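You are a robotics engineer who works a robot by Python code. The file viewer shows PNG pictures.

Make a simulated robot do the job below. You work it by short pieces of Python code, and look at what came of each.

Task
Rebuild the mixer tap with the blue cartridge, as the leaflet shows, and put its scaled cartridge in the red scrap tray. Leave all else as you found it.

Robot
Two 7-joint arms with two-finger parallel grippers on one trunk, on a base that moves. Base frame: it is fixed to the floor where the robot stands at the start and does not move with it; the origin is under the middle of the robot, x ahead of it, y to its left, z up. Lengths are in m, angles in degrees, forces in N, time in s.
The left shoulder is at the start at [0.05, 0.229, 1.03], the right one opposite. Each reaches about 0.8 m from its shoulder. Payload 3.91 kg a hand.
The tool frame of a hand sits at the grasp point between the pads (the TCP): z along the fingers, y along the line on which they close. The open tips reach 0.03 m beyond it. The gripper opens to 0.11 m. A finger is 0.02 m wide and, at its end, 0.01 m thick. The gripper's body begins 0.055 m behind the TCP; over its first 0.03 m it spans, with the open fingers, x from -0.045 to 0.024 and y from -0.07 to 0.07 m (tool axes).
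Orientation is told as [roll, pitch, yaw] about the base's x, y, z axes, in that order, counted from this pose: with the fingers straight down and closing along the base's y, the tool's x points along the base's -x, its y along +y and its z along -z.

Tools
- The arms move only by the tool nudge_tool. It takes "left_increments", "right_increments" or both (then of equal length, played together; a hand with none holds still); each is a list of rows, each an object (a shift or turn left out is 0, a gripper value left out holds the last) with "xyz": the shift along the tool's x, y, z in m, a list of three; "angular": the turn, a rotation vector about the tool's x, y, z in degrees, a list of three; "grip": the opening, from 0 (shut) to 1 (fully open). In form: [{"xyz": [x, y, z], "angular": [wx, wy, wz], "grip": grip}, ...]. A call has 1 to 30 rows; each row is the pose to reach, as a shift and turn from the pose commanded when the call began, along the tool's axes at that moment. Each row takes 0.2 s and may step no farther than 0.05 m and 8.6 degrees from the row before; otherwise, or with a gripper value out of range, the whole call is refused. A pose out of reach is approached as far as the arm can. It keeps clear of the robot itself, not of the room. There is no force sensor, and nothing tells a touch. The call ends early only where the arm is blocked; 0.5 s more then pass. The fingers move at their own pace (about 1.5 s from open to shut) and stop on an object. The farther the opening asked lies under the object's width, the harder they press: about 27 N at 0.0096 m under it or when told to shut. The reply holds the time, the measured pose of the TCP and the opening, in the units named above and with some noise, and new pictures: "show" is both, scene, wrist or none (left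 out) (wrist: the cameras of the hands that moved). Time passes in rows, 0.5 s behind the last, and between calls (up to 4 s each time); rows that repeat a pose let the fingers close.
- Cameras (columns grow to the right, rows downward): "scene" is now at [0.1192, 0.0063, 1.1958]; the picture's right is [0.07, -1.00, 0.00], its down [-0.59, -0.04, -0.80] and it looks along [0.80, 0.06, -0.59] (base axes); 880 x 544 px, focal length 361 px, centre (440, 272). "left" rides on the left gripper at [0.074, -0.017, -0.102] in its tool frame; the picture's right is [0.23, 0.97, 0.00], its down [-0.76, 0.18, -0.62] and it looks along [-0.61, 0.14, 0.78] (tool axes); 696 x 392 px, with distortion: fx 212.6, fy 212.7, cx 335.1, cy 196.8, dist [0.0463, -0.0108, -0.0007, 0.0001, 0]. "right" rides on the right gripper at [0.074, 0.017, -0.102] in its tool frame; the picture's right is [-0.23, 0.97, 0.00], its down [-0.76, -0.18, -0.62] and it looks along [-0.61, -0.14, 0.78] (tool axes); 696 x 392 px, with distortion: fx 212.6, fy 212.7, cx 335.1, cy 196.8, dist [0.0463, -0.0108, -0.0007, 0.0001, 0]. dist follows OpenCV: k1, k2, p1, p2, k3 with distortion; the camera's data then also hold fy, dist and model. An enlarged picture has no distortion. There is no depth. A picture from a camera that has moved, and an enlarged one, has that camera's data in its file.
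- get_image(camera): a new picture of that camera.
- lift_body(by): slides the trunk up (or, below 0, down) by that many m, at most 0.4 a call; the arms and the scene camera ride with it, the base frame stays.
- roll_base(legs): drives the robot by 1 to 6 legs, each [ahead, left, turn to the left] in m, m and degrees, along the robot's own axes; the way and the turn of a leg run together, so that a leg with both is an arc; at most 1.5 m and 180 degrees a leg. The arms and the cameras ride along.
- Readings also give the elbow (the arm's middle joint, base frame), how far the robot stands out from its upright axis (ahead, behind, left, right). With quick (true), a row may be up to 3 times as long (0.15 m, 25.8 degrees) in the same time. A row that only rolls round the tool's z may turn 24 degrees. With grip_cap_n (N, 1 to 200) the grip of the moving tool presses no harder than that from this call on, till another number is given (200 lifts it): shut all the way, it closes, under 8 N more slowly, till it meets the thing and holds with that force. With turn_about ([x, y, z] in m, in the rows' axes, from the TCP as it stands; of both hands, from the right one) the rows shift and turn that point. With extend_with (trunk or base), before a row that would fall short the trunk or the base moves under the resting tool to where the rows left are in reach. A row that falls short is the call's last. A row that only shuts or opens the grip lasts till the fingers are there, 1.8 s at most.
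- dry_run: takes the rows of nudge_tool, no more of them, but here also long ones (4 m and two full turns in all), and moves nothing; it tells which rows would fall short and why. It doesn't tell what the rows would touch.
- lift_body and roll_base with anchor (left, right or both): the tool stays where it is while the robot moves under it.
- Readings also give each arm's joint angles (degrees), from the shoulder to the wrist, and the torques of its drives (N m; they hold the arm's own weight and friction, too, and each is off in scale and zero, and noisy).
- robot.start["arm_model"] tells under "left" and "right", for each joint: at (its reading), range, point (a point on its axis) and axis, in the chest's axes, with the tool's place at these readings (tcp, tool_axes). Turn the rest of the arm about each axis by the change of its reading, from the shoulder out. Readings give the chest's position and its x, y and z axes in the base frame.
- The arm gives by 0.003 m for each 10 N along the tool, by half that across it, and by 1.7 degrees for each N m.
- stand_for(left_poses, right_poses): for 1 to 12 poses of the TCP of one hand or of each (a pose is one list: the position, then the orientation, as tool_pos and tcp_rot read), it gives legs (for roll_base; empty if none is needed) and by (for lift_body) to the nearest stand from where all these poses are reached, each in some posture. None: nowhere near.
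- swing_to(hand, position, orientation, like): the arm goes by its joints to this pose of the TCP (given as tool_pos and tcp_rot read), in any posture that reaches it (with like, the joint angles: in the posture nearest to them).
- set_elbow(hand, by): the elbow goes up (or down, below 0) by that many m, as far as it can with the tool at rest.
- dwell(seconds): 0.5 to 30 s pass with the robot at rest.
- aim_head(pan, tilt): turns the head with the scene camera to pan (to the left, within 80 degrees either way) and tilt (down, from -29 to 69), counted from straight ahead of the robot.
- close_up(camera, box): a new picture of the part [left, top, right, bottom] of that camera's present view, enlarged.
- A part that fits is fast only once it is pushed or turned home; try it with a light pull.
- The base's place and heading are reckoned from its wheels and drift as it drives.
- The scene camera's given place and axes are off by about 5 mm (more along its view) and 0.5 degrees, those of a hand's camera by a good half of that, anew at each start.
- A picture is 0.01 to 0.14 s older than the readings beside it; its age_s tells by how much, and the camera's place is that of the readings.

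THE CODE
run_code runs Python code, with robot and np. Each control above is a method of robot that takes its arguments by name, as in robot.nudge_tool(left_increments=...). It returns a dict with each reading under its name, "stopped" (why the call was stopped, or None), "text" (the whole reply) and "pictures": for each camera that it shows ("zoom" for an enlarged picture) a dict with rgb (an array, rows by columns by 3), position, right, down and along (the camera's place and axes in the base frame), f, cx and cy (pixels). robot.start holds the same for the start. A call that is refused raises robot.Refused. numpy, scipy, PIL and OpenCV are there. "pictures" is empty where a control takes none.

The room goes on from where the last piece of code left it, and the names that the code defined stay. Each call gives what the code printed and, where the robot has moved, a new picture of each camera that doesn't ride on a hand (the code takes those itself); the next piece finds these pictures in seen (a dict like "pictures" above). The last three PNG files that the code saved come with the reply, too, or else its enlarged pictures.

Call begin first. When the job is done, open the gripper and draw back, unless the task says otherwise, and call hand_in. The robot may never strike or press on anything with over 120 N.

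Request:
begin()

```text
The code runs in /workdir/runs/start0.
time: 0.0
left_tool_pos: [0.4673, 0.2102, 1.0167]
left_tcp_rot: [0.0, 0.0, 0.0]
left_width: 0.1103
left_joint angles: [99.4, 40.8, -70.5, 91.6, 98.6, -115.2, 54.0]
left_joint torques: [9.93, 1.39, 8.71, 0.67, 0.05, 0.14, -0.14]
left_elbow: [0.2941, 0.4183, 1.0794]
right_tool_pos: [0.3675, -0.196, 1.0806]
right_tcp_rot: [0.0, 0.0, 0.0]
right_width: 0.11
right_joint angles: [115.8, 46.2, -75.6, 106.0, -61.3, 115.2, -111.3]
right_joint torques: [9.25, -1.69, 4.95, -2.44, 0.13, -0.09, 0.02]
right_elbow: [0.2533, -0.438, 1.1352]
trunk travel left (down, up): [-0.25, 0.253]
robot x, y, heading: [0.0013, -0.0025, 0.0]
stands out: [0.515, 0.295, 0.488, 0.506]
chest position: [-0.0001, 0.0004, 1.0294]
chest axes: [[1.0, 0.0, 0.0], [0.0, 1.0, 0.0], [0.0, 0.0, 1.0]]
head pan, tilt: [4.0, 36.5]
at 0 s; pictures: scene
```

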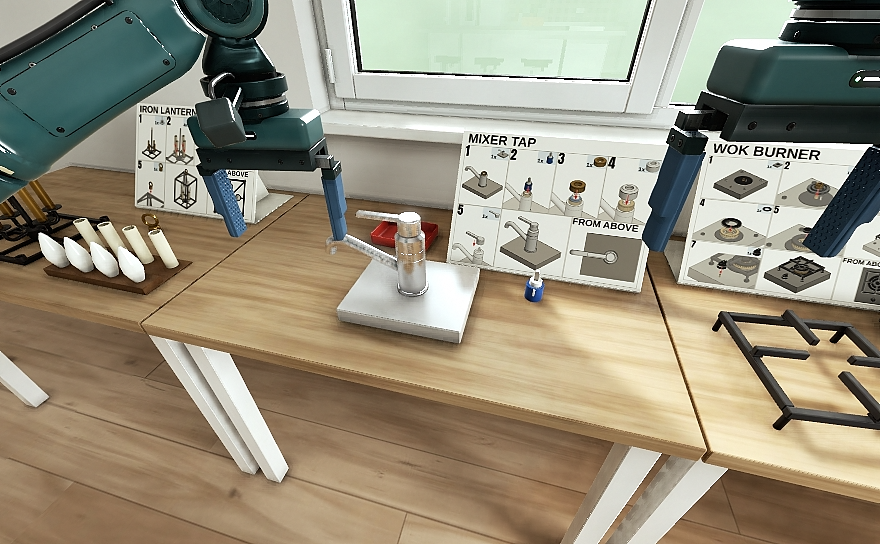

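```python
from PIL import Image
import json
def save(p,name):
    Image.fromarray(np.asarray(p['rgb']).astype(np.uint8)).save(name)
print(robot.start.keys())
print(robot.start['arm_model'])
r=robot.close_up(camera='scene',box=[445,120,665,300])
save(r['pictures']['zoom'],'a.png')
print(r['text'])
r=robot.close_up(camera='scene',box=[315,190,495,350])
save(r['pictures']['zoom'],'b.png')
print({k:v for k,v in r['pictures']['zoom'].items() if k!='rgb'})
```

```text
dict_keys(['stopped', 'text', 'time', 'left_tool_pos', 'left_tcp_rot', 'left_width', 'left_joint angles', 'left_joint torques', 'left_elbow', 'right_tool_pos', 'right_tcp_rot', 'right_width', 'right_joint angles', 'right_joint torques', 'right_elbow', 'trunk travel left (down, up)', 'robot x, y, heading', 'stands out', 'chest position', 'chest axes', 'head pan, tilt', 'pictures', 'arm_model'])
{'left': {'at': [99.37, 40.78, -70.54, 91.62, 98.62, -115.17, 54.03], 'range': [[-66.0, 170.0], [-23.0, 147.0], [-147.0, 147.0], [2.0, 144.0], [-164.0, 164.0], [-115.0, 115.0], [-172.0, 172.0]], 'point': [[0.05, 0.1646, 0.0], [0.05, 0.229, 0.0], [0.1195, 0.2897, 0.0115], [0.2927, 0.4172, 0.0468], [0.359, 0.3596, 0.0903], [0.4676, 0.2102, 0.1771], [0.4675, 0.2102, 0.1221]], 'axis': [[0.0, -1.0, 0.0], [-0.1628, 0.0, 0.9867], [-0.7471, -0.6532, -0.1233], [0.3682, -0.2523, -0.8949], [-0.5321, 0.7321, -0.4253], [-0.809, -0.5878, 0.0004], [0.0003, 0.0003, 1.0]], 'slides': [False, False, False, False, False, False, False], 'tcp': [0.4675, 0.2102, -0.0129], 'tool_axes': [[-1.0, -0.0004, 0.0003], [-0.0004, 1.0, -0.0003], [-0.0003, -0.0003, -1.0]]}, 'right': {'at': [115.81, 46.21, -75.57, 105.99, -61.26, 115.16, -111.31], 'range': [[-66.0, 170.0], [-23.0, 147.0], [-147.0, 147.0], [2.0, 144.0], [-164.0, 164.0], [-115.0, 115.0], [-172.0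, 172.0]], 'point': [[0.05, -0.1646, 0.0], [0.05, -0.229, 0.0], [0.1079, -0.2961, 0.028], [0.2535, -0.4394, 0.104], [0.3, -0.3686, 0.1535], [0.3671, -0.1966, 0.2403], [0.3671, -0.1966, 0.1853]], 'axis': [[0.0, -1.0, 0.0], [0.4354, 0.0, -0.9002], [0.623, -0.7219, 0.3013], [-0.5836, -0.1724, 0.7935], [0.3292, 0.8431, 0.4252], [-0.9315, 0.3637, 0.0], [0.0, 0.0001, -1.0]], 'slides': [False, False, False, False, False, False, False], 'tcp': [0.3672, -0.1966, 0.0503], 'tool_axes': [[-1.0, 0.0002, 0.0], [0.0002, 1.0, 0.0001], [0.0, 0.0001, -1.0]]}}
3.02 times; it has an f, cx and cy of its own
{'position': array([0.1192, 0.0063, 1.1958]), 'right': array([ 0.0702, -0.9975,  0.    ]), 'down': array([-0.5933, -0.0418, -0.8039]), 'along': array([ 0.8019,  0.0565, -0.5948]), 'f': 1227.9, 'cx': 559.0, 'cy': 278.8, 'age_s': 0.024}
at 0 s; pictures: a.png, b.png
```

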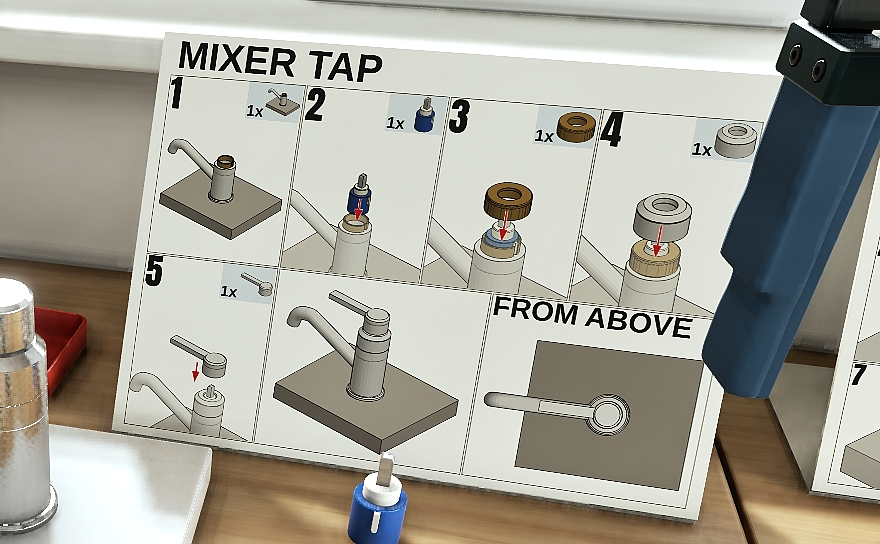

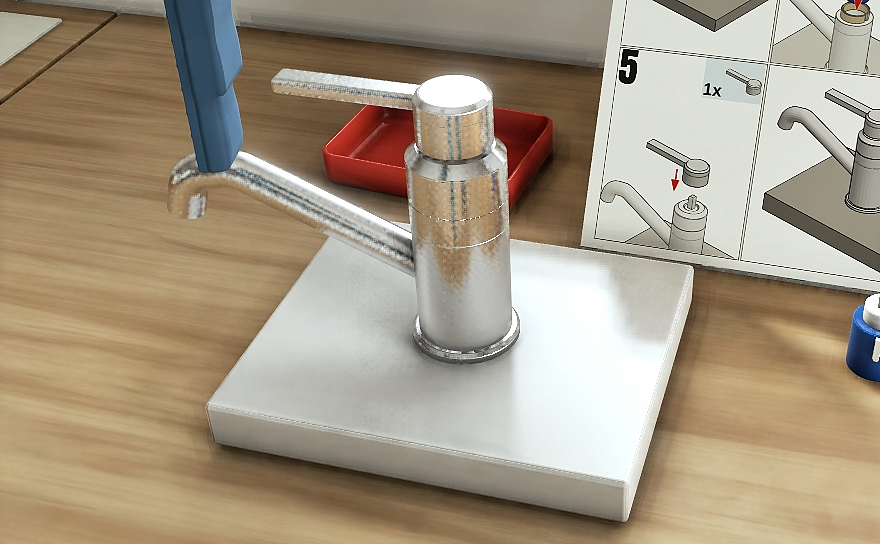

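```python
r=robot.close_up(camera='scene',box=[478,135,584,218])
save(r['pictures']['zoom'],'a.png')
r=robot.close_up(camera='scene',box=[545,140,660,225])
save(r['pictures']['zoom'],'b.png')
r=robot.close_up(camera='scene',box=[445,200,590,310])
save(r['pictures']['zoom'],'c.png')
```

```text
at 0 s; pictures: a.png, b.png, c.png
```

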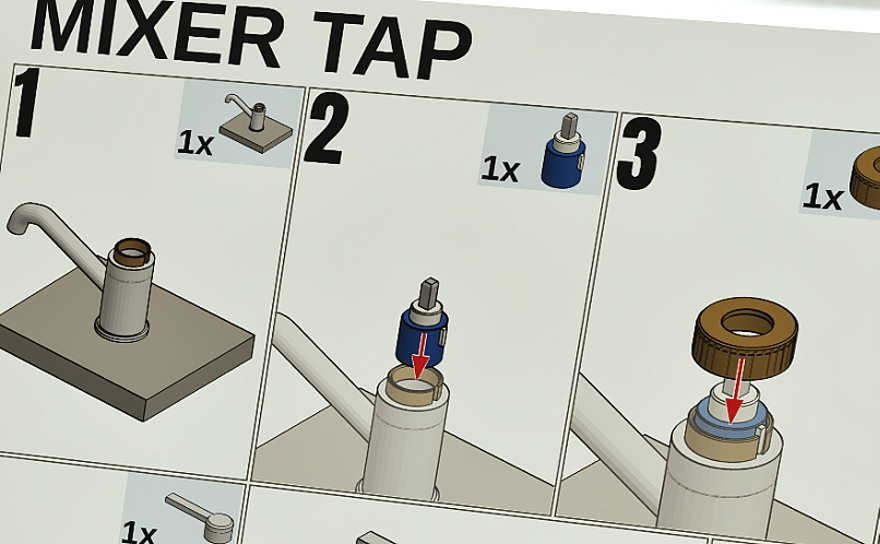

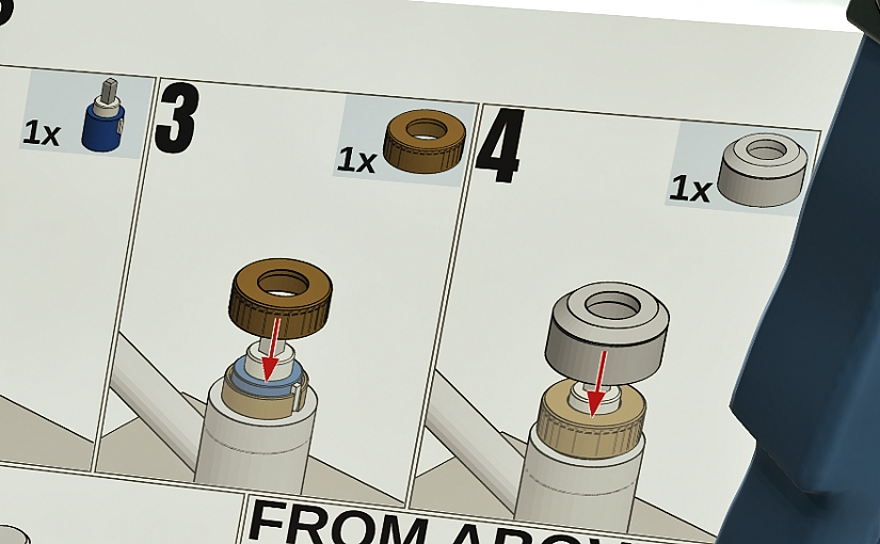

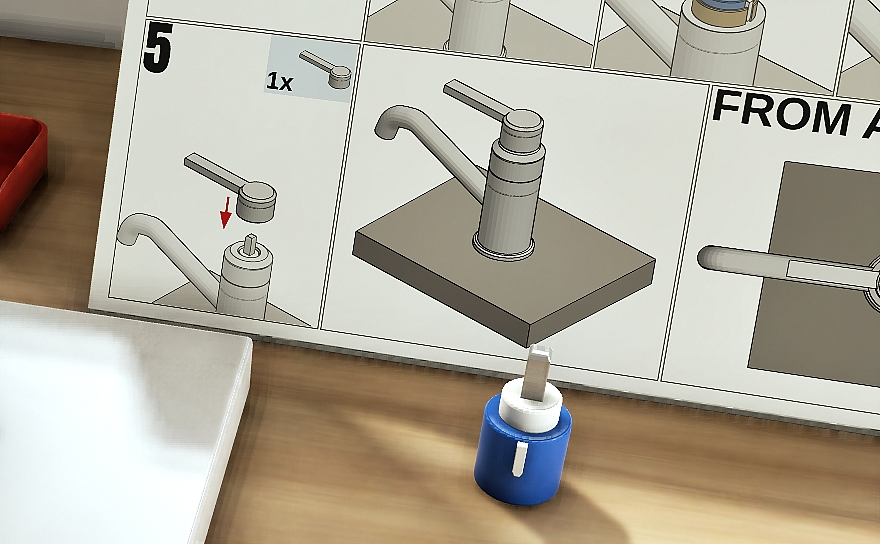

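```python
import cv2
from scipy.spatial.transform import Rotation as Rot
R0=np.diag([-1.,1,-1])
def rpy2R(a): return Rot.from_euler('xyz',a,degrees=True).as_matrix()@R0
def R2rpy(R): return Rot.from_matrix(R@R0.T).as_euler('xyz',degrees=True)
def meta(p): return {k:v for k,v in p.items() if k!='rgb'}
rl=robot.get_image(camera='left'); rr=robot.get_image(camera='right')
print(rl.keys()); print(rl['text'])
print(meta(rl['pictures']['left']));print(meta(rr['pictures']['right']))
save(rl['pictures']['left'],'a.png');save(rr['pictures']['right'],'b.png')
```

```text
dict_keys(['stopped', 'text', 'taken', 'pictures'])
taken
{'position': array([0.3935, 0.1926, 1.1192]), 'right': array([-0.2271,  0.9738,  0.0012]), 'down': array([0.7609, 0.1767, 0.6243]), 'along': array([ 0.6077,  0.1427, -0.7812]), 'f': 212.6, 'cx': 335.1, 'cy': 196.8, 'fy': 212.7, 'dist': array([ 0.0463, -0.0108, -0.0007,  0.0001,  0.    ]), 'model': 'radial', 'age_s': 0.023}
{'position': array([ 0.2951, -0.1793,  1.1819]), 'right': array([2.255e-01, 9.743e-01, 4.000e-04]), 'down': array([ 0.7625, -0.1767,  0.6223]), 'along': array([ 0.6063, -0.1401, -0.7827]), 'f': 212.6, 'cx': 335.1, 'cy': 196.8, 'fy': 212.7, 'dist': array([ 0.0463, -0.0108, -0.0007,  0.0001,  0.    ]), 'model': 'radial', 'age_s': 0.033}
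at 0 s; pictures: a.png, b.png
```

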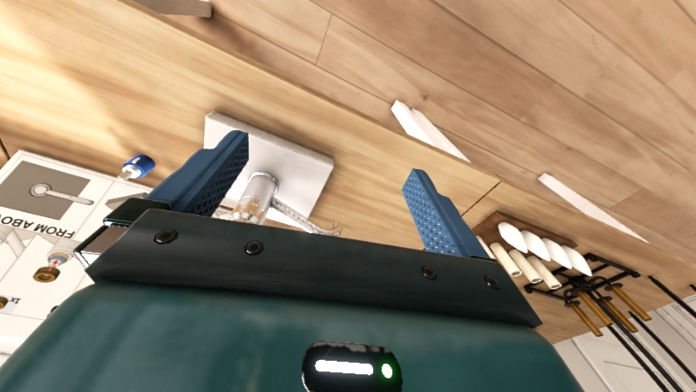

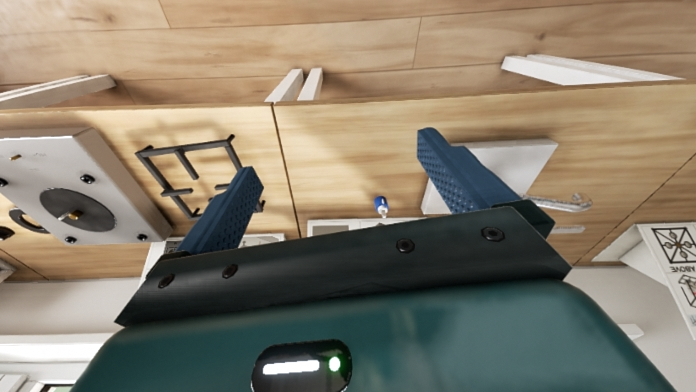

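```python
def ray(p,u,v):
    f=p['f']; fy=p.get('fy',f)
    if p.get('dist') is not None:
        K=np.array([[f,0,p['cx']],[0,fy,p['cy']],[0,0,1]])
        x,y=cv2.undistortPoints(np.array([[[u,v]]],float),K,np.array(p['dist'],float))[0,0]
    else: x,y=(u-p['cx'])/f,(v-p['cy'])/fy
    d=np.array(p['along'])+x*np.array(p['right'])+y*np.array(p['down'])
    return np.array(p['position'],float),d/np.linalg.norm(d)
def proj(p,X):
    X=np.atleast_2d(X)-np.array(p['position'])
    M=np.array([p['right'],p['down'],p['along']])
    c=X@M.T; x=c[:,0]/c[:,2]; y=c[:,1]/c[:,2]
    if p.get('dist') is not None:
        k1,k2,p1,p2,k3=p['dist']; r2=x*x+y*y; s=1+k1*r2+k2*r2*r2+k3*r2**3
        x,y=x*s+2*p1*x*y+p2*(r2+2*x*x), y*s+p1*(r2+2*y*y)+2*p2*x*y
    return np.stack([p['cx']+p['f']*x,p['cy']+p.get('fy',p['f'])*y],1)
def tri(obs):
    A=np.zeros((3,3));b=np.zeros(3);rs=[ray(*o) for o in obs]
    for o,d in rs:
        P=np.eye(3)-np.outer(d,d);A+=P;b+=P@o
    X=np.linalg.solve(A,b)
    return X.round(4),[round(float(np.linalg.norm(np.cross(X-o,d))),4) for o,d in rs]
def onz(p,u,v,z):
    o,d=ray(p,u,v); return (o+d*(z-o[2])/d[2]).round(4)
S=robot.start['pictures']['scene']; L=rl['pictures']['left']; Rr=rr['pictures']['right']
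print('cart',tri([(S,535,291),(L,141,165),(Rr,381,202)]))
print('plate front left top',tri([(S,337,308),(L,334,158),(Rr,559,143)]))
print('plate front right top',tri([(S,460,333),(L,206,115)]))
print('table front corner R',tri([(S,707,453),(Rr,273,104)]))
print('table front corner L',tri([(S,141,323),(L,499,179)]))
print('lever tip',tri([(S,357,214),(Rr,584,229)]))
```

```text
cart (array([ 0.7024, -0.1431,  0.7252]), [0.0043, 0.0054, 0.0057])
plate front left top (array([0.593 , 0.2321, 0.7502]), [0.0047, 0.0064, 0.0022])
plate front right top (array([0.5661, 0.0023, 0.7337]), [0.0005, 0.0005])
table front corner R (array([ 0.39  , -0.3344,  0.7109]), [0.0006, 0.0006])
table front corner L (array([0.5832, 0.6252, 0.6986]), [0.0026, 0.0026])
lever tip (array([0.6859, 0.1948, 0.8999]), [0.0033, 0.0033])
at 0 s; pictures: none, as the robot has not moved
```

```python
print(onz(S,413,290,0.742), onz(S,535,297,0.715))
for nm,uv in dict(leafR=(641,293),leafL=(447,263),trayFL=(371,243),trayFR=(428,250),trayBR=(438,235),edgeR=(707,453),edgeL=(141,323)).items(): print(nm,onz(S,*uv,0.715))
r=robot.aim_head(pan=0,tilt=69)
print(r['text'])
```

```text
[0.6675 0.0985 0.742 ] [ 0.6953 -0.148   0.715 ]
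leafR [ 0.7236 -0.3692  0.715 ]
leafL [0.8035 0.0383 0.715 ]
trayFL [0.8773 0.2334 0.715 ]
trayFR [0.8553 0.0875 0.715 ]
trayBR [0.9282 0.0685 0.715 ]
edgeR [ 0.3874 -0.3319  0.715 ]
edgeL [0.5672 0.6012 0.715 ]
time: 1.4
left_tool_pos: [0.4673, 0.2102, 1.0167]
left_tcp_rot: [0.0, 0.0, 0.0]
left_width: 0.1103
left_joint angles: [99.4, 40.8, -70.5, 91.6, 98.6, -115.2, 54.0]
left_joint torques: [10.41, 1.48, 8.56, 1.19, 0.04, 0.05, -0.1]
left_elbow: [0.2941, 0.4183, 1.0794]
right_tool_pos: [0.3675, -0.196, 1.0806]
right_tcp_rot: [0.0, 0.0, 0.0]
right_width: 0.11
right_joint angles: [115.8, 46.2, -75.6, 106.0, -61.3, 115.2, -111.3]
right_joint torques: [9.36, -1.71, 4.89, -2.95, 0.13, -0.04, -0.06]
right_elbow: [0.2533, -0.438, 1.1352]
trunk travel left (down, up): [-0.25, 0.253]
robot x, y, heading: [0.0013, -0.0025, 0.0]
stands out: [0.515, 0.295, 0.488, 0.506]
chest position: [-0.0001, 0.0004, 1.0294]
chest axes: [[1.0, 0.0, 0.0], [0.0, 1.0, 0.0], [0.0, 0.0, 1.0]]
head pan, tilt: [-0.1, 68.7]
at 1 s; pictures: scene
```

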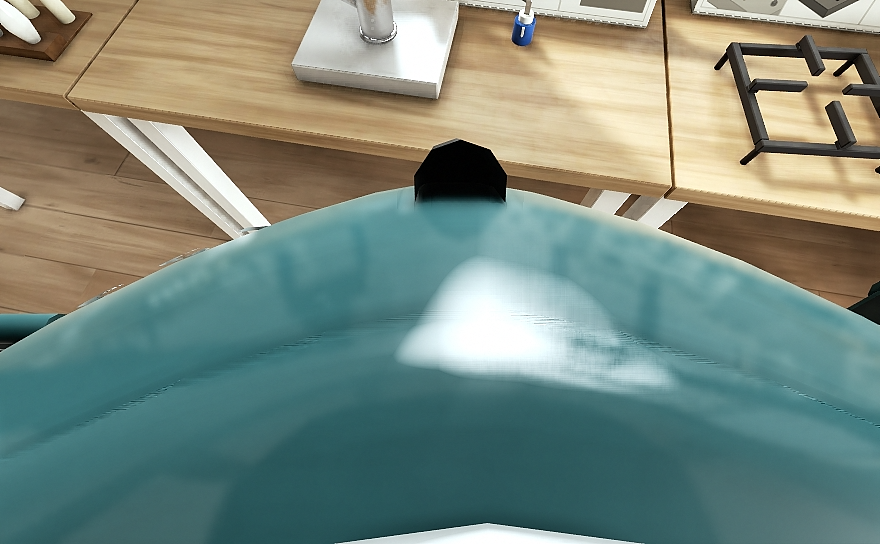

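```python
robot.aim_head(pan=0,tilt=42)
r=robot.roll_base(legs=[[0.0,0.17,0],[0,0,-11],[0.17,0.035,0]])
print(r['text'])
```

```text
time: 6.5
left_tool_pos: [0.6782, 0.2927, 1.0154]
left_tcp_rot: [0.1, 0.2, -10.7]
left_width: 0.1103
left_joint angles: [99.4, 40.7, -70.5, 91.5, 98.7, -115.2, 54.0]
left_joint torques: [11.07, 0.79, 8.64, 0.67, 0.16, -0.04, -0.05]
left_elbow: [0.5419, 0.5321, 1.0725]
right_tool_pos: [0.5032, -0.0887, 1.0793]
right_tcp_rot: [0.0, 0.2, -10.6]
right_width: 0.11
right_joint angles: [115.8, 46.2, -75.6, 105.9, -61.2, 115.2, -111.3]
right_joint torques: [9.38, -1.78, 4.82, -2.74, 0.26, 0.0, -0.05]
right_elbow: [0.3456, -0.3046, 1.1332]
trunk travel left (down, up): [-0.25, 0.253]
robot x, y, heading: [0.1733, 0.1718, -10.4]
stands out: [0.518, 0.295, 0.488, 0.506]
chest position: [0.18, 0.1737, 1.0304]
chest axes: [[0.9825, -0.186, -0.0026], [0.186, 0.9825, -0.0001], [0.0026, -0.0003, 1.0]]
head pan, tilt: [-0.1, 42.0]
at 6 s; pictures: scene
```

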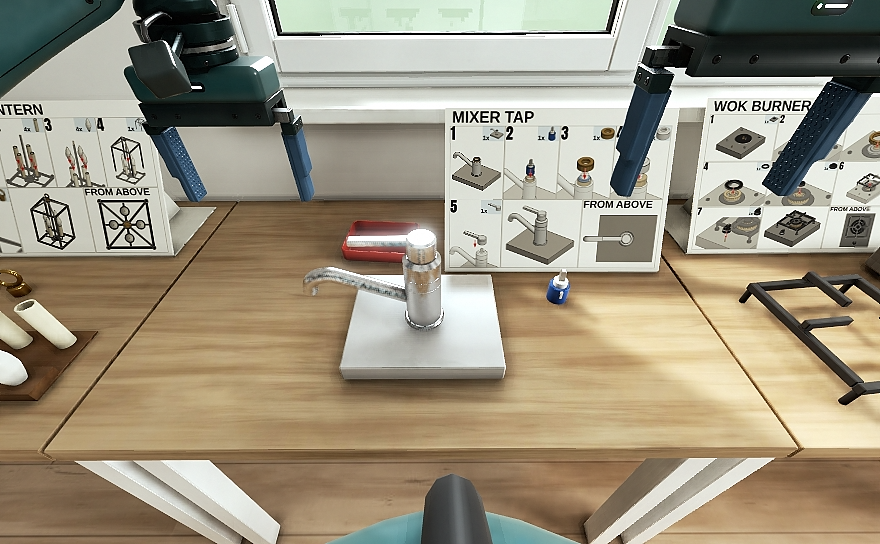

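```python
S1=seen['scene']; print(meta(S1))
def zoom(cam,c,w,name=None):
    W,H=(880,544) if cam=='scene' else (696,392)
    h=w*H/W
    l=min(max(c[0]-w/2,0),W-w); t=min(max(c[1]-h/2,0),H-h)
    r=robot.close_up(camera=cam,box=[float(l),float(t),float(l+w),float(t+h)])
    p=r['pictures']['zoom']
    if name: save(p,name)
    return p
Z1=zoom('scene',(400,280),220,'a.png'); print(meta(Z1))
Z2=zoom('scene',(558,285),147,'b.png'); print(meta(Z2))
Z3=zoom('scene',(423,330),220,'c.png'); print(meta(Z3))
```

```text
{'position': array([0.2934, 0.1521, 1.187 ]), 'right': array([-1.870e-01, -9.824e-01,  1.000e-04]), 'down': array([-0.6593,  0.1254, -0.7413]), 'along': array([ 0.7282, -0.1387, -0.6711]), 'f': 361.2, 'cx': 440.0, 'cy': 272.0, 'age_s': 0.031}
{'position': array([0.2934, 0.1521, 1.187 ]), 'right': array([-1.870e-01, -9.824e-01,  1.000e-04]), 'down': array([-0.6593,  0.1254, -0.7413]), 'along': array([ 0.7282, -0.1387, -0.6711]), 'f': 1444.6, 'cx': 600.0, 'cy': 240.0, 'age_s': 0.031}
{'position': array([0.2934, 0.1521, 1.187 ]), 'right': array([-1.870e-01, -9.824e-01,  1.000e-04]), 'down': array([-0.6593,  0.1254, -0.7413]), 'along': array([ 0.7282, -0.1387, -0.6711]), 'f': 2162.0, 'cx': -266.4, 'cy': 194.2, 'age_s': 0.031}
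{'position': array([0.2934, 0.1521, 1.187 ]), 'right': array([-1.870e-01, -9.824e-01,  1.000e-04]), 'down': array([-0.6593,  0.1254, -0.7413]), 'along': array([ 0.7282, -0.1387, -0.6711]), 'f': 1444.6, 'cx': 508.0, 'cy': 40.0, 'age_s': 0.031}
at 6 s; pictures: a.png, b.png, c.png
```

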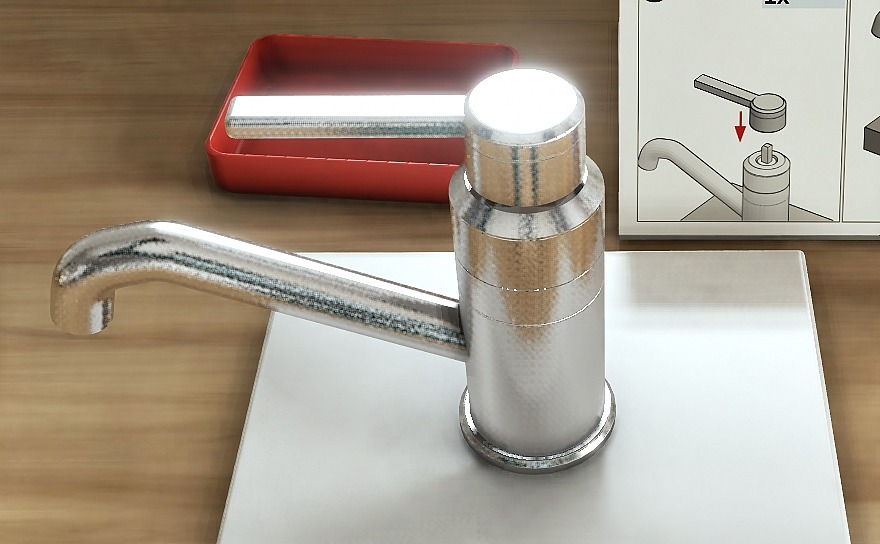

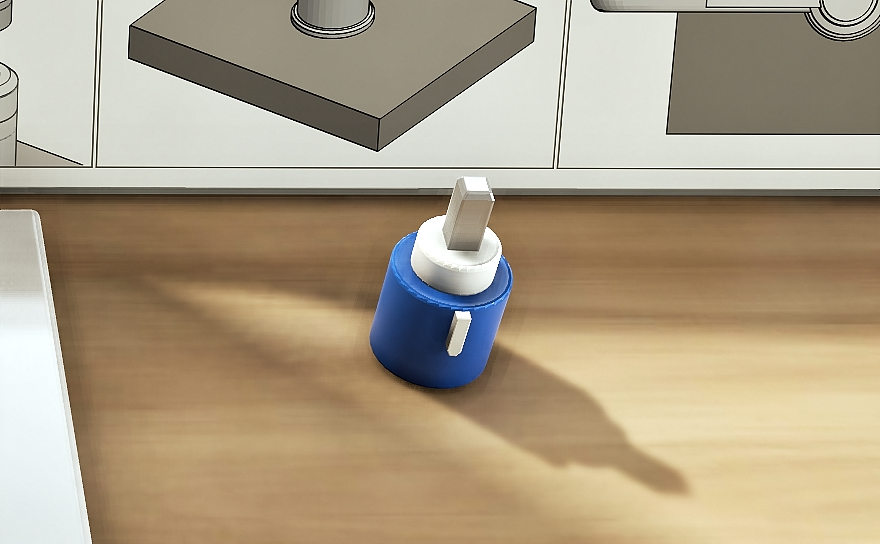

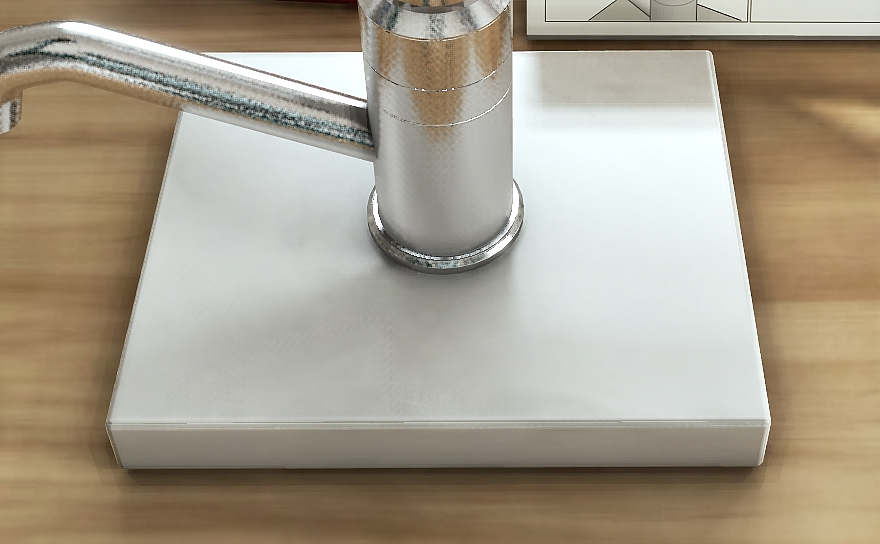

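```python
HD=-10.75
ex=np.array([np.cos(np.radians(HD)),np.sin(np.radians(HD)),0]); ey=np.array([-ex[1],ex[0],0]); ez=np.array([0,0,1.])
last=r=robot.dwell(seconds=0.5)
def meas(h,r=None):
    r=r or last
    return np.array(r[h+'_tool_pos'],float),rpy2R(r[h+'_tcp_rot'])
cmd={h:meas(h) for h in ('left','right')}
def Rd(yaw=0,pitch=0,roll=0):
    # in the table's frame
    return Rot.from_euler('z',HD,degrees=True).as_matrix()@rpy2R([roll,pitch,yaw])
def row_of(h,p,R,grip=None):
    p0,R_0=cmd[h]
    d={'xyz':[float(x) for x in R_0.T@(np.array(p)-p0)],'angular':[float(x) for x in Rot.from_matrix(R_0.T@R).as_rotvec(degrees=True)]}
    if grip is not None: d['grip']=float(grip)
    return d
def interp(p0,Ra,p1,Rb,step=0.025,astep=7.5,nmin=1):
    rv=Rot.from_matrix(Ra.T@Rb).as_rotvec()
    n=int(max(nmin,np.ceil(np.linalg.norm(p1-p0)/step-1e-6),np.ceil(np.degrees(np.linalg.norm(rv))/astep-1e-6)))
    return [(p0+(p1-p0)*i/n,Ra@Rot.from_rotvec(rv*i/n).as_matrix()) for i in range(1,n+1)]
def status(h,r=None):
    r=r or last
    p,R=meas(h,r); pc,Rc=cmd[h]
    e=p-pc
    print(h,'t',r['time'],'pos',p,'rpy',r[h+'_tcp_rot'],'w',r[h+'_width'],'err mm (ahead,left,up)',(np.array([e@ex,e@ey,e[2]])*1e3).round(1),'aerr',Rot.from_matrix(R@Rc.T).as_rotvec(degrees=True).round(1),'\n   q',r[h+'_joint angles'],'tq',r[h+'_joint torques'],'stopped',r['stopped'])
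def play(h,poses,grip=None,quiet=False,**kw):
    global last
    for i in range(0,len(poses),30):
        ch=poses[i:i+30]
        rows=[row_of(h,p,R,grip) for p,R in ch]
        r=robot.nudge_tool(**{h+'_increments':rows},**kw); last=r
        if r['stopped']:
            print('STOPPED',r['text']); cmd[h]=meas(h); break
        cmd[h]=ch[-1]
    if not quiet: status(h)
    return r
def move(h,p=None,R=None,grip=None,step=0.025,astep=7.5,nmin=1,**kw):
    p=cmd[h][0] if p is None else np.array(p,float); R=cmd[h][1] if R is None else R
    return play(h,interp(*cmd[h],p,R,step,astep,nmin),grip,**kw)
def rel(h,a=0,l=0,u=0,**kw): return move(h,cmd[h][0]+a*ex+l*ey+u*ez,**kw)
def setgrip(h,g,**kw): return play(h,[cmd[h]],g,**kw)
def dry(h,p,R):
    r=robot.dry_run(**{h+'_increments':[row_of(h,a,b) for a,b in interp(*cmd[h],np.array(p,float),R,0.05,8.5)]}); print(r['text']); return r
AM=robot.start['arm_model']
def fk(h,q,r=None):
    r=r or last
    m=AM[h]; R=np.eye(3); t=np.zeros(3); pts=[];axs=[]
    for i in range(7):
        a=np.array(m['axis'][i]);a=a/np.linalg.norm(a); P=np.array(m['point'][i])
        pts.append(R@P+t); axs.append(R@a)
        Ri=Rot.from_rotvec(a*np.radians(q[i]-m['at'][i])).as_matrix()
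        t=t+R@(P-Ri@P); R=R@Ri
    C=np.array(r['chest axes']).T; c=np.array(r['chest position'])
    return C@(R@np.array(m['tcp'])+t)+c, C@R@np.array(m['tool_axes']).T, [C@p+c for p in pts],[C@a for a in axs]
for h in cmd: print(fk(h,last[h+'_joint angles'])[0],cmd[h][0],R2rpy(fk(h,last[h+'_joint angles'])[1]))
print('base ring',onz(Z3,445,214,0.742),'lever top',onz(Z1,526,101,0.89))
print([onz(Z3,*uv,0.74) for uv in [(107,423),(770,420),(712,50)]])
print([onz(Z3,*uv,0.715) for uv in [(118,468),(763,466)]])
print(onz(Z2,432,338,0.715))
T0=onz(Z3,445,214,0.742)
dry('right',[T0[0],T0[1],0.98],Rd(0))
```

```text
[0.67513789 0.29371262 1.01713262] [0.6753 0.2945 1.0178] [ -0.01676938  -0.06497354 -10.68585989]
[ 0.5008091  -0.0877043   1.07959123] [ 0.5006 -0.0877  1.0813] [ -0.06750386  -0.02335558 -10.75053834]
base ring [0.6779 0.1048 0.742 ] lever top [0.6902 0.1024 0.89  ]
[array([0.6052, 0.2383, 0.74  ]), array([0.5622, 0.0056, 0.74  ]), array([ 0.7543, -0.0307,  0.74  ])]
[array([0.6025, 0.2388, 0.715 ]), array([0.5591, 0.0061, 0.715 ])]
[ 0.7022 -0.1412  0.715 ]
every row is in reach
at 7 s; pictures: scene
```

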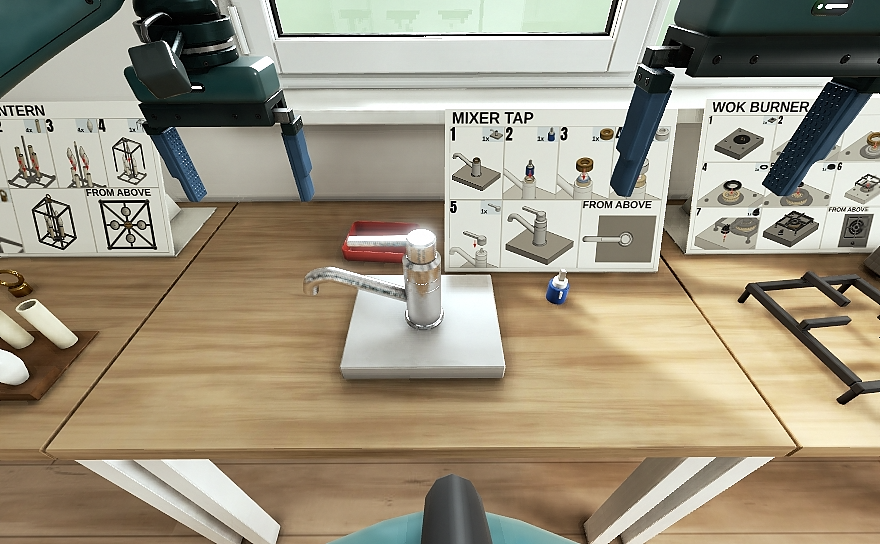

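```python
rel('left',a=-0.06,l=0.10,u=-0.01)
T0=np.array([0.682,0.104,0.74])
move('right',[T0[0],T0[1],0.99],Rd(0))
def img(cam,name=None):
    p=robot.get_image(camera=cam)['pictures'][cam]
    if name: save(p,name)
    return p
P=img('right','a.png'); print(meta(P))
Zr=zoom('right',(335,110),390,'b.png'); print(meta(Zr))
```

```text
left t 8.5 pos [0.6355 0.4026 1.0067] rpy [-0.1, 0.0, -10.7] w 0.1103 err mm (ahead,left,up) [ 0.7 -1.2 -1.1] aerr [-0.1 -0.1  0. ] 
   q [111.0, 62.9, -84.9, 105.0, 106.2, -110.1, 45.5] tq [7.48, -1.56, 9.12, -0.32, 0.02, -0.06, -0.06] stopped None
right t 11.3 pos [0.6828 0.1052 0.9904] rpy [-0.1, 0.1, -10.7] w 0.11 err mm (ahead,left,up) [0.6 1.3 0.4] aerr [-0.1  0.1  0.1] 
   q [110.5, 1.9, -94.3, 60.7, -70.3, 97.1, -120.8] tq [13.1, 2.56, 4.9, -1.5, 0.02, -0.17, 0.01] stopped None
{'position': array([0.6138, 0.1346, 1.0931]), 'right': array([ 0.4056,  0.9141, -0.0016]), 'down': array([ 0.7151, -0.3163,  0.6234]), 'along': array([ 0.5693, -0.254 , -0.7819]), 'f': 212.6, 'cx': 335.1, 'cy': 196.8, 'fy': 212.7, 'dist': array([ 0.0463, -0.0108, -0.0007,  0.0001,  0.    ]), 'model': 'radial', 'age_s': 0.031}
{'position': array([0.6138, 0.1346, 1.0931]), 'right': array([ 0.4056,  0.9141, -0.0016]), 'down': array([ 0.7151, -0.3163,  0.6234]), 'along': array([ 0.5693, -0.254 , -0.7819]), 'f': 388.0, 'cx': 348.1, 'cy': 347.4, 'age_s': 0.031}
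at 11 s; pictures: scene, a.png, b.png
```

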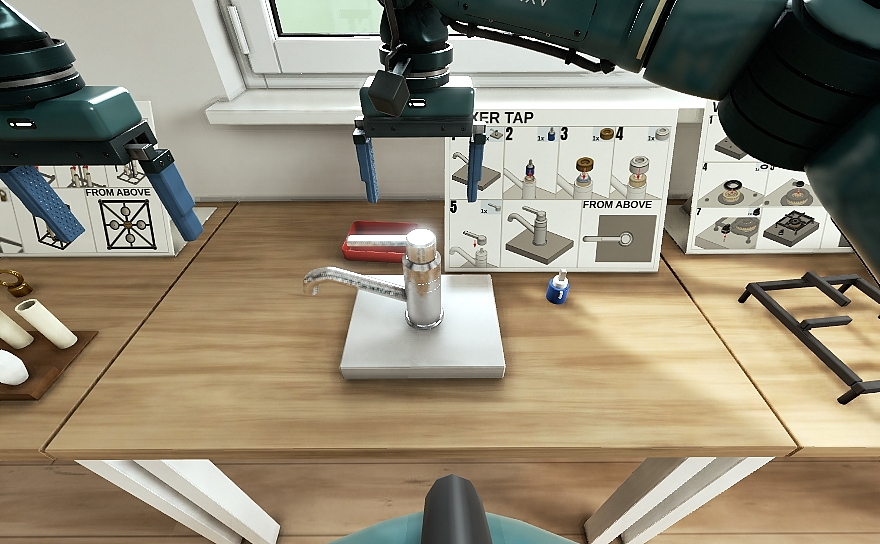

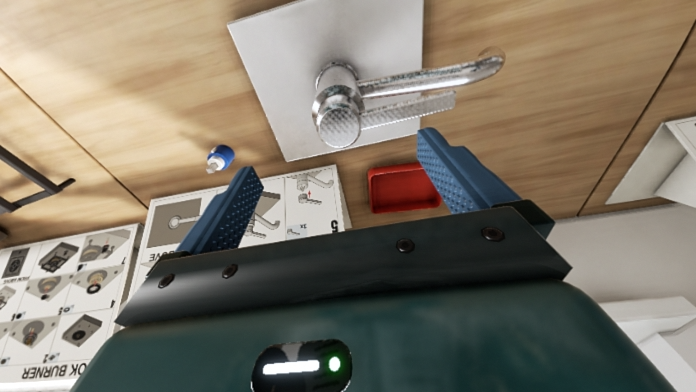

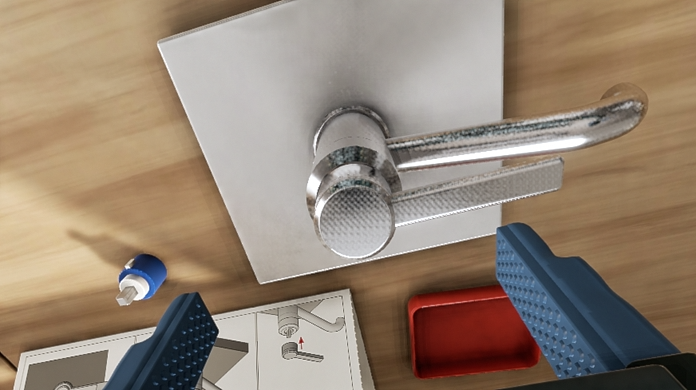

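```python
views=[]
def avgmeas(h,n=3):
    global last
    ps=[];Rs=[]
    for i in range(n):
        last=robot.dwell(seconds=0.5); p,R=meas(h); ps.append(p);Rs.append(R)
    return np.mean(ps,0),Rot.from_matrix(Rs).mean().as_matrix(),np.std(ps,0)
def snap(h='right',c=(335,110),w=460):
    p,R,s=avgmeas(h,2)
    z=zoom(h,c,w); z['tp']=p; z['tR']=R; z['hand']=h
    return z
for (a,l,z,yaw) in [(0,0,0.99,0),(0,0,0.99,40),(0,0,0.99,-45),(0,0,0.99,-90),(0,0,0.99,-135),(0,0,0.99,-180),(0,0,0.99,-230),(-0.06,-0.1,0.99,-130),(0,-0.1,1.0,-45),(0.03,-0.08,0.99,0),(-0.04,0.0,0.96,0),(0.03,0.03,1.03,0)]:
    tgt=T0+a*ex+l*ey; tgt[2]=z
    move('right',tgt,Rd(yaw),quiet=True)
    v=snap(); views.append(v); status('right')
def sheet(vs,name,cols=2):
    ims=[np.asarray(v['rgb']) for v in vs]
    h=max(i.shape[0] for i in ims);w=max(i.shape[1] for i in ims)
    out=np.zeros((h*((len(ims)+cols-1)//cols),w*cols,3),np.uint8)
    for k,i in enumerate(ims): out[(k//cols)*h:(k//cols)*h+i.shape[0],(k%cols)*w:(k%cols)*w+i.shape[1]]=i
    Image.fromarray(out).save(name)
sheet(views[:4],'a.png');sheet(views[4:8],'b.png');sheet(views[8:],'c.png')
```

```text
right t 12.6 pos [0.6828 0.1052 0.9903] rpy [0.0, 0.0, -10.7] w 0.11 err mm (ahead,left,up) [0.6 1.3 0.3] aerr [0.  0.  0.1] 
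   q [110.5, 2.0, -94.2, 60.9, -70.3, 96.9, -120.7] tq [13.27, 2.37, 4.96, -1.9, 0.13, 0.0, 0.02] stopped None
right t 15.3 pos [0.6831 0.1048 0.9884] rpy [0.1, 0.0, 28.9] w 0.11 err mm (ahead,left,up) [ 0.9  1.  -1.6] aerr [ 0.1  0.  -0.3] 
   q [108.9, 2.2, -91.8, 61.0, -72.8, 98.1, -160.0] tq [13.32, 1.87, 4.88, -2.08, 0.14, 0.0, -0.02] stopped None
right t 19.1 pos [0.6828 0.1036 0.9883] rpy [-0.1, -0.1, -55.7] w 0.11 err mm (ahead,left,up) [ 0.9 -0.2 -1.7] aerr [-0.1  0.   0. ] 
   q [112.7, 1.8, -98.6, 60.9, -66.4, 94.6, -76.7] tq [13.1, 2.21, 4.38, -2.63, 0.13, -0.05, 0.05] stopped None
right t 21.6 pos [0.6826 0.1034 0.9899] rpy [-0.2, 0.0, -100.7] w 0.11 err mm (ahead,left,up) [ 0.7 -0.5 -0.1] aerr [0.  0.2 0. ] 
   q [115.5, 1.3, -103.5, 60.7, -61.5, 92.2, -33.2] tq [13.0, 3.07, 4.78, -3.17, 0.11, -0.11, 0.01] stopped None
right t 24.1 pos [0.6835 0.1032 0.9881] rpy [-0.3, 0.0, -145.7] w 0.11 err mm (ahead,left,up) [ 1.6 -0.5 -1.9] aerr [0.2 0.2 0. ] 
   q [117.7, 0.6, -107.6, 60.6, -57.4, 89.9, 10.7] tq [13.15, 3.2, 4.59, -3.54, 0.11, -0.11, -0.03] stopped None
right t 26.7 pos [0.6834 0.1053 0.9885] rpy [0.1, -0.2, 169.2] w 0.11 err mm (ahead,left,up) [ 1.1  1.5 -1.5] aerr [-0.1  0.2 -0. ] 
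   q [121.1, -0.9, -114.3, 60.4, -51.0, 86.8, 53.4] tq [12.75, 3.63, 4.09, -4.02, 0.09, -0.03, 0.03] stopped None
right t 29.5 pos [0.6829 0.1039 0.9881] rpy [-0.1, -0.2, 119.3] w 0.11 err mm (ahead,left,up) [ 0.9  0.1 -1.9] aerr [0.2 0.  0. ] 
   q [124.4, -2.3, -120.6, 60.9, -44.5, 83.6, 100.8] tq [12.79, 3.65, 3.48, -4.94, 0.03, -0.05, -0.03] stopped None
right t 33.7 pos [0.6056 0.0184 0.9893] rpy [0.0, 0.0, -140.7] w 0.11 err mm (ahead,left,up) [ 0.9  1.7 -0.7] aerr [0. 0. 0.] 
   q [123.5, 23.2, -107.5, 91.8, -59.5, 86.6, 12.9] tq [11.27, 0.14, 5.32, -3.51, 0.09, 0.01, 0.04] stopped None
right t 37.4 pos [0.6647 0.0048 0.9991] rpy [-0.2, 0.1, -55.7] w 0.11 err mm (ahead,left,up) [ 1.5 -0.7 -0.9] aerr [-0.   0.2  0.1] 
   q [114.0, 18.3, -97.9, 73.8, -68.0, 96.4, -79.9] tq [13.35, 0.89, 5.24, -2.54, 0.19, -0.08, 0.04] stopped None
right t 40.0 pos [0.6981 0.0199 0.9887] rpy [-0.2, 0.2, -10.6] w 0.11 err mm (ahead,left,up) [ 1.5  0.4 -1.3] aerr [-0.2  0.2  0.2] 
   q [109.1, 12.0, -94.0, 62.9, -73.3, 98.7, -128.5] tq [13.98, 1.51, 5.01, -2.28, 0.14, 0.0, 0.0] stopped None
right t 42.4 pos [0.6447 0.1118 0.9602] rpy [-0.2, 0.2, -10.7] w 0.11 err mm (ahead,left,up) [1.9 0.7 0.2] aerr [-0.2  0.2  0.1] 
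   q [108.9, 6.8, -94.3, 75.7, -71.2, 93.0, -111.4] tq [12.55, 1.9, 6.14, -2.25, 0.19, 0.03, -0.01] stopped None
right t 44.8 pos [0.7193 0.1294 1.0299] rpy [-0.2, 0.2, -10.7] w 0.11 err mm (ahead,left,up) [ 1.9  1.9 -0.1] aerr [-0.2  0.2  0.1] 
   q [112.1, -13.8, -93.2, 30.2, -71.7, 104.4, -134.4] tq [13.36, 3.78, 2.97, -2.2, 0.05, -0.04, -0.02] stopped None
at 45 s; pictures: scene, a.png, b.png, c.png
```

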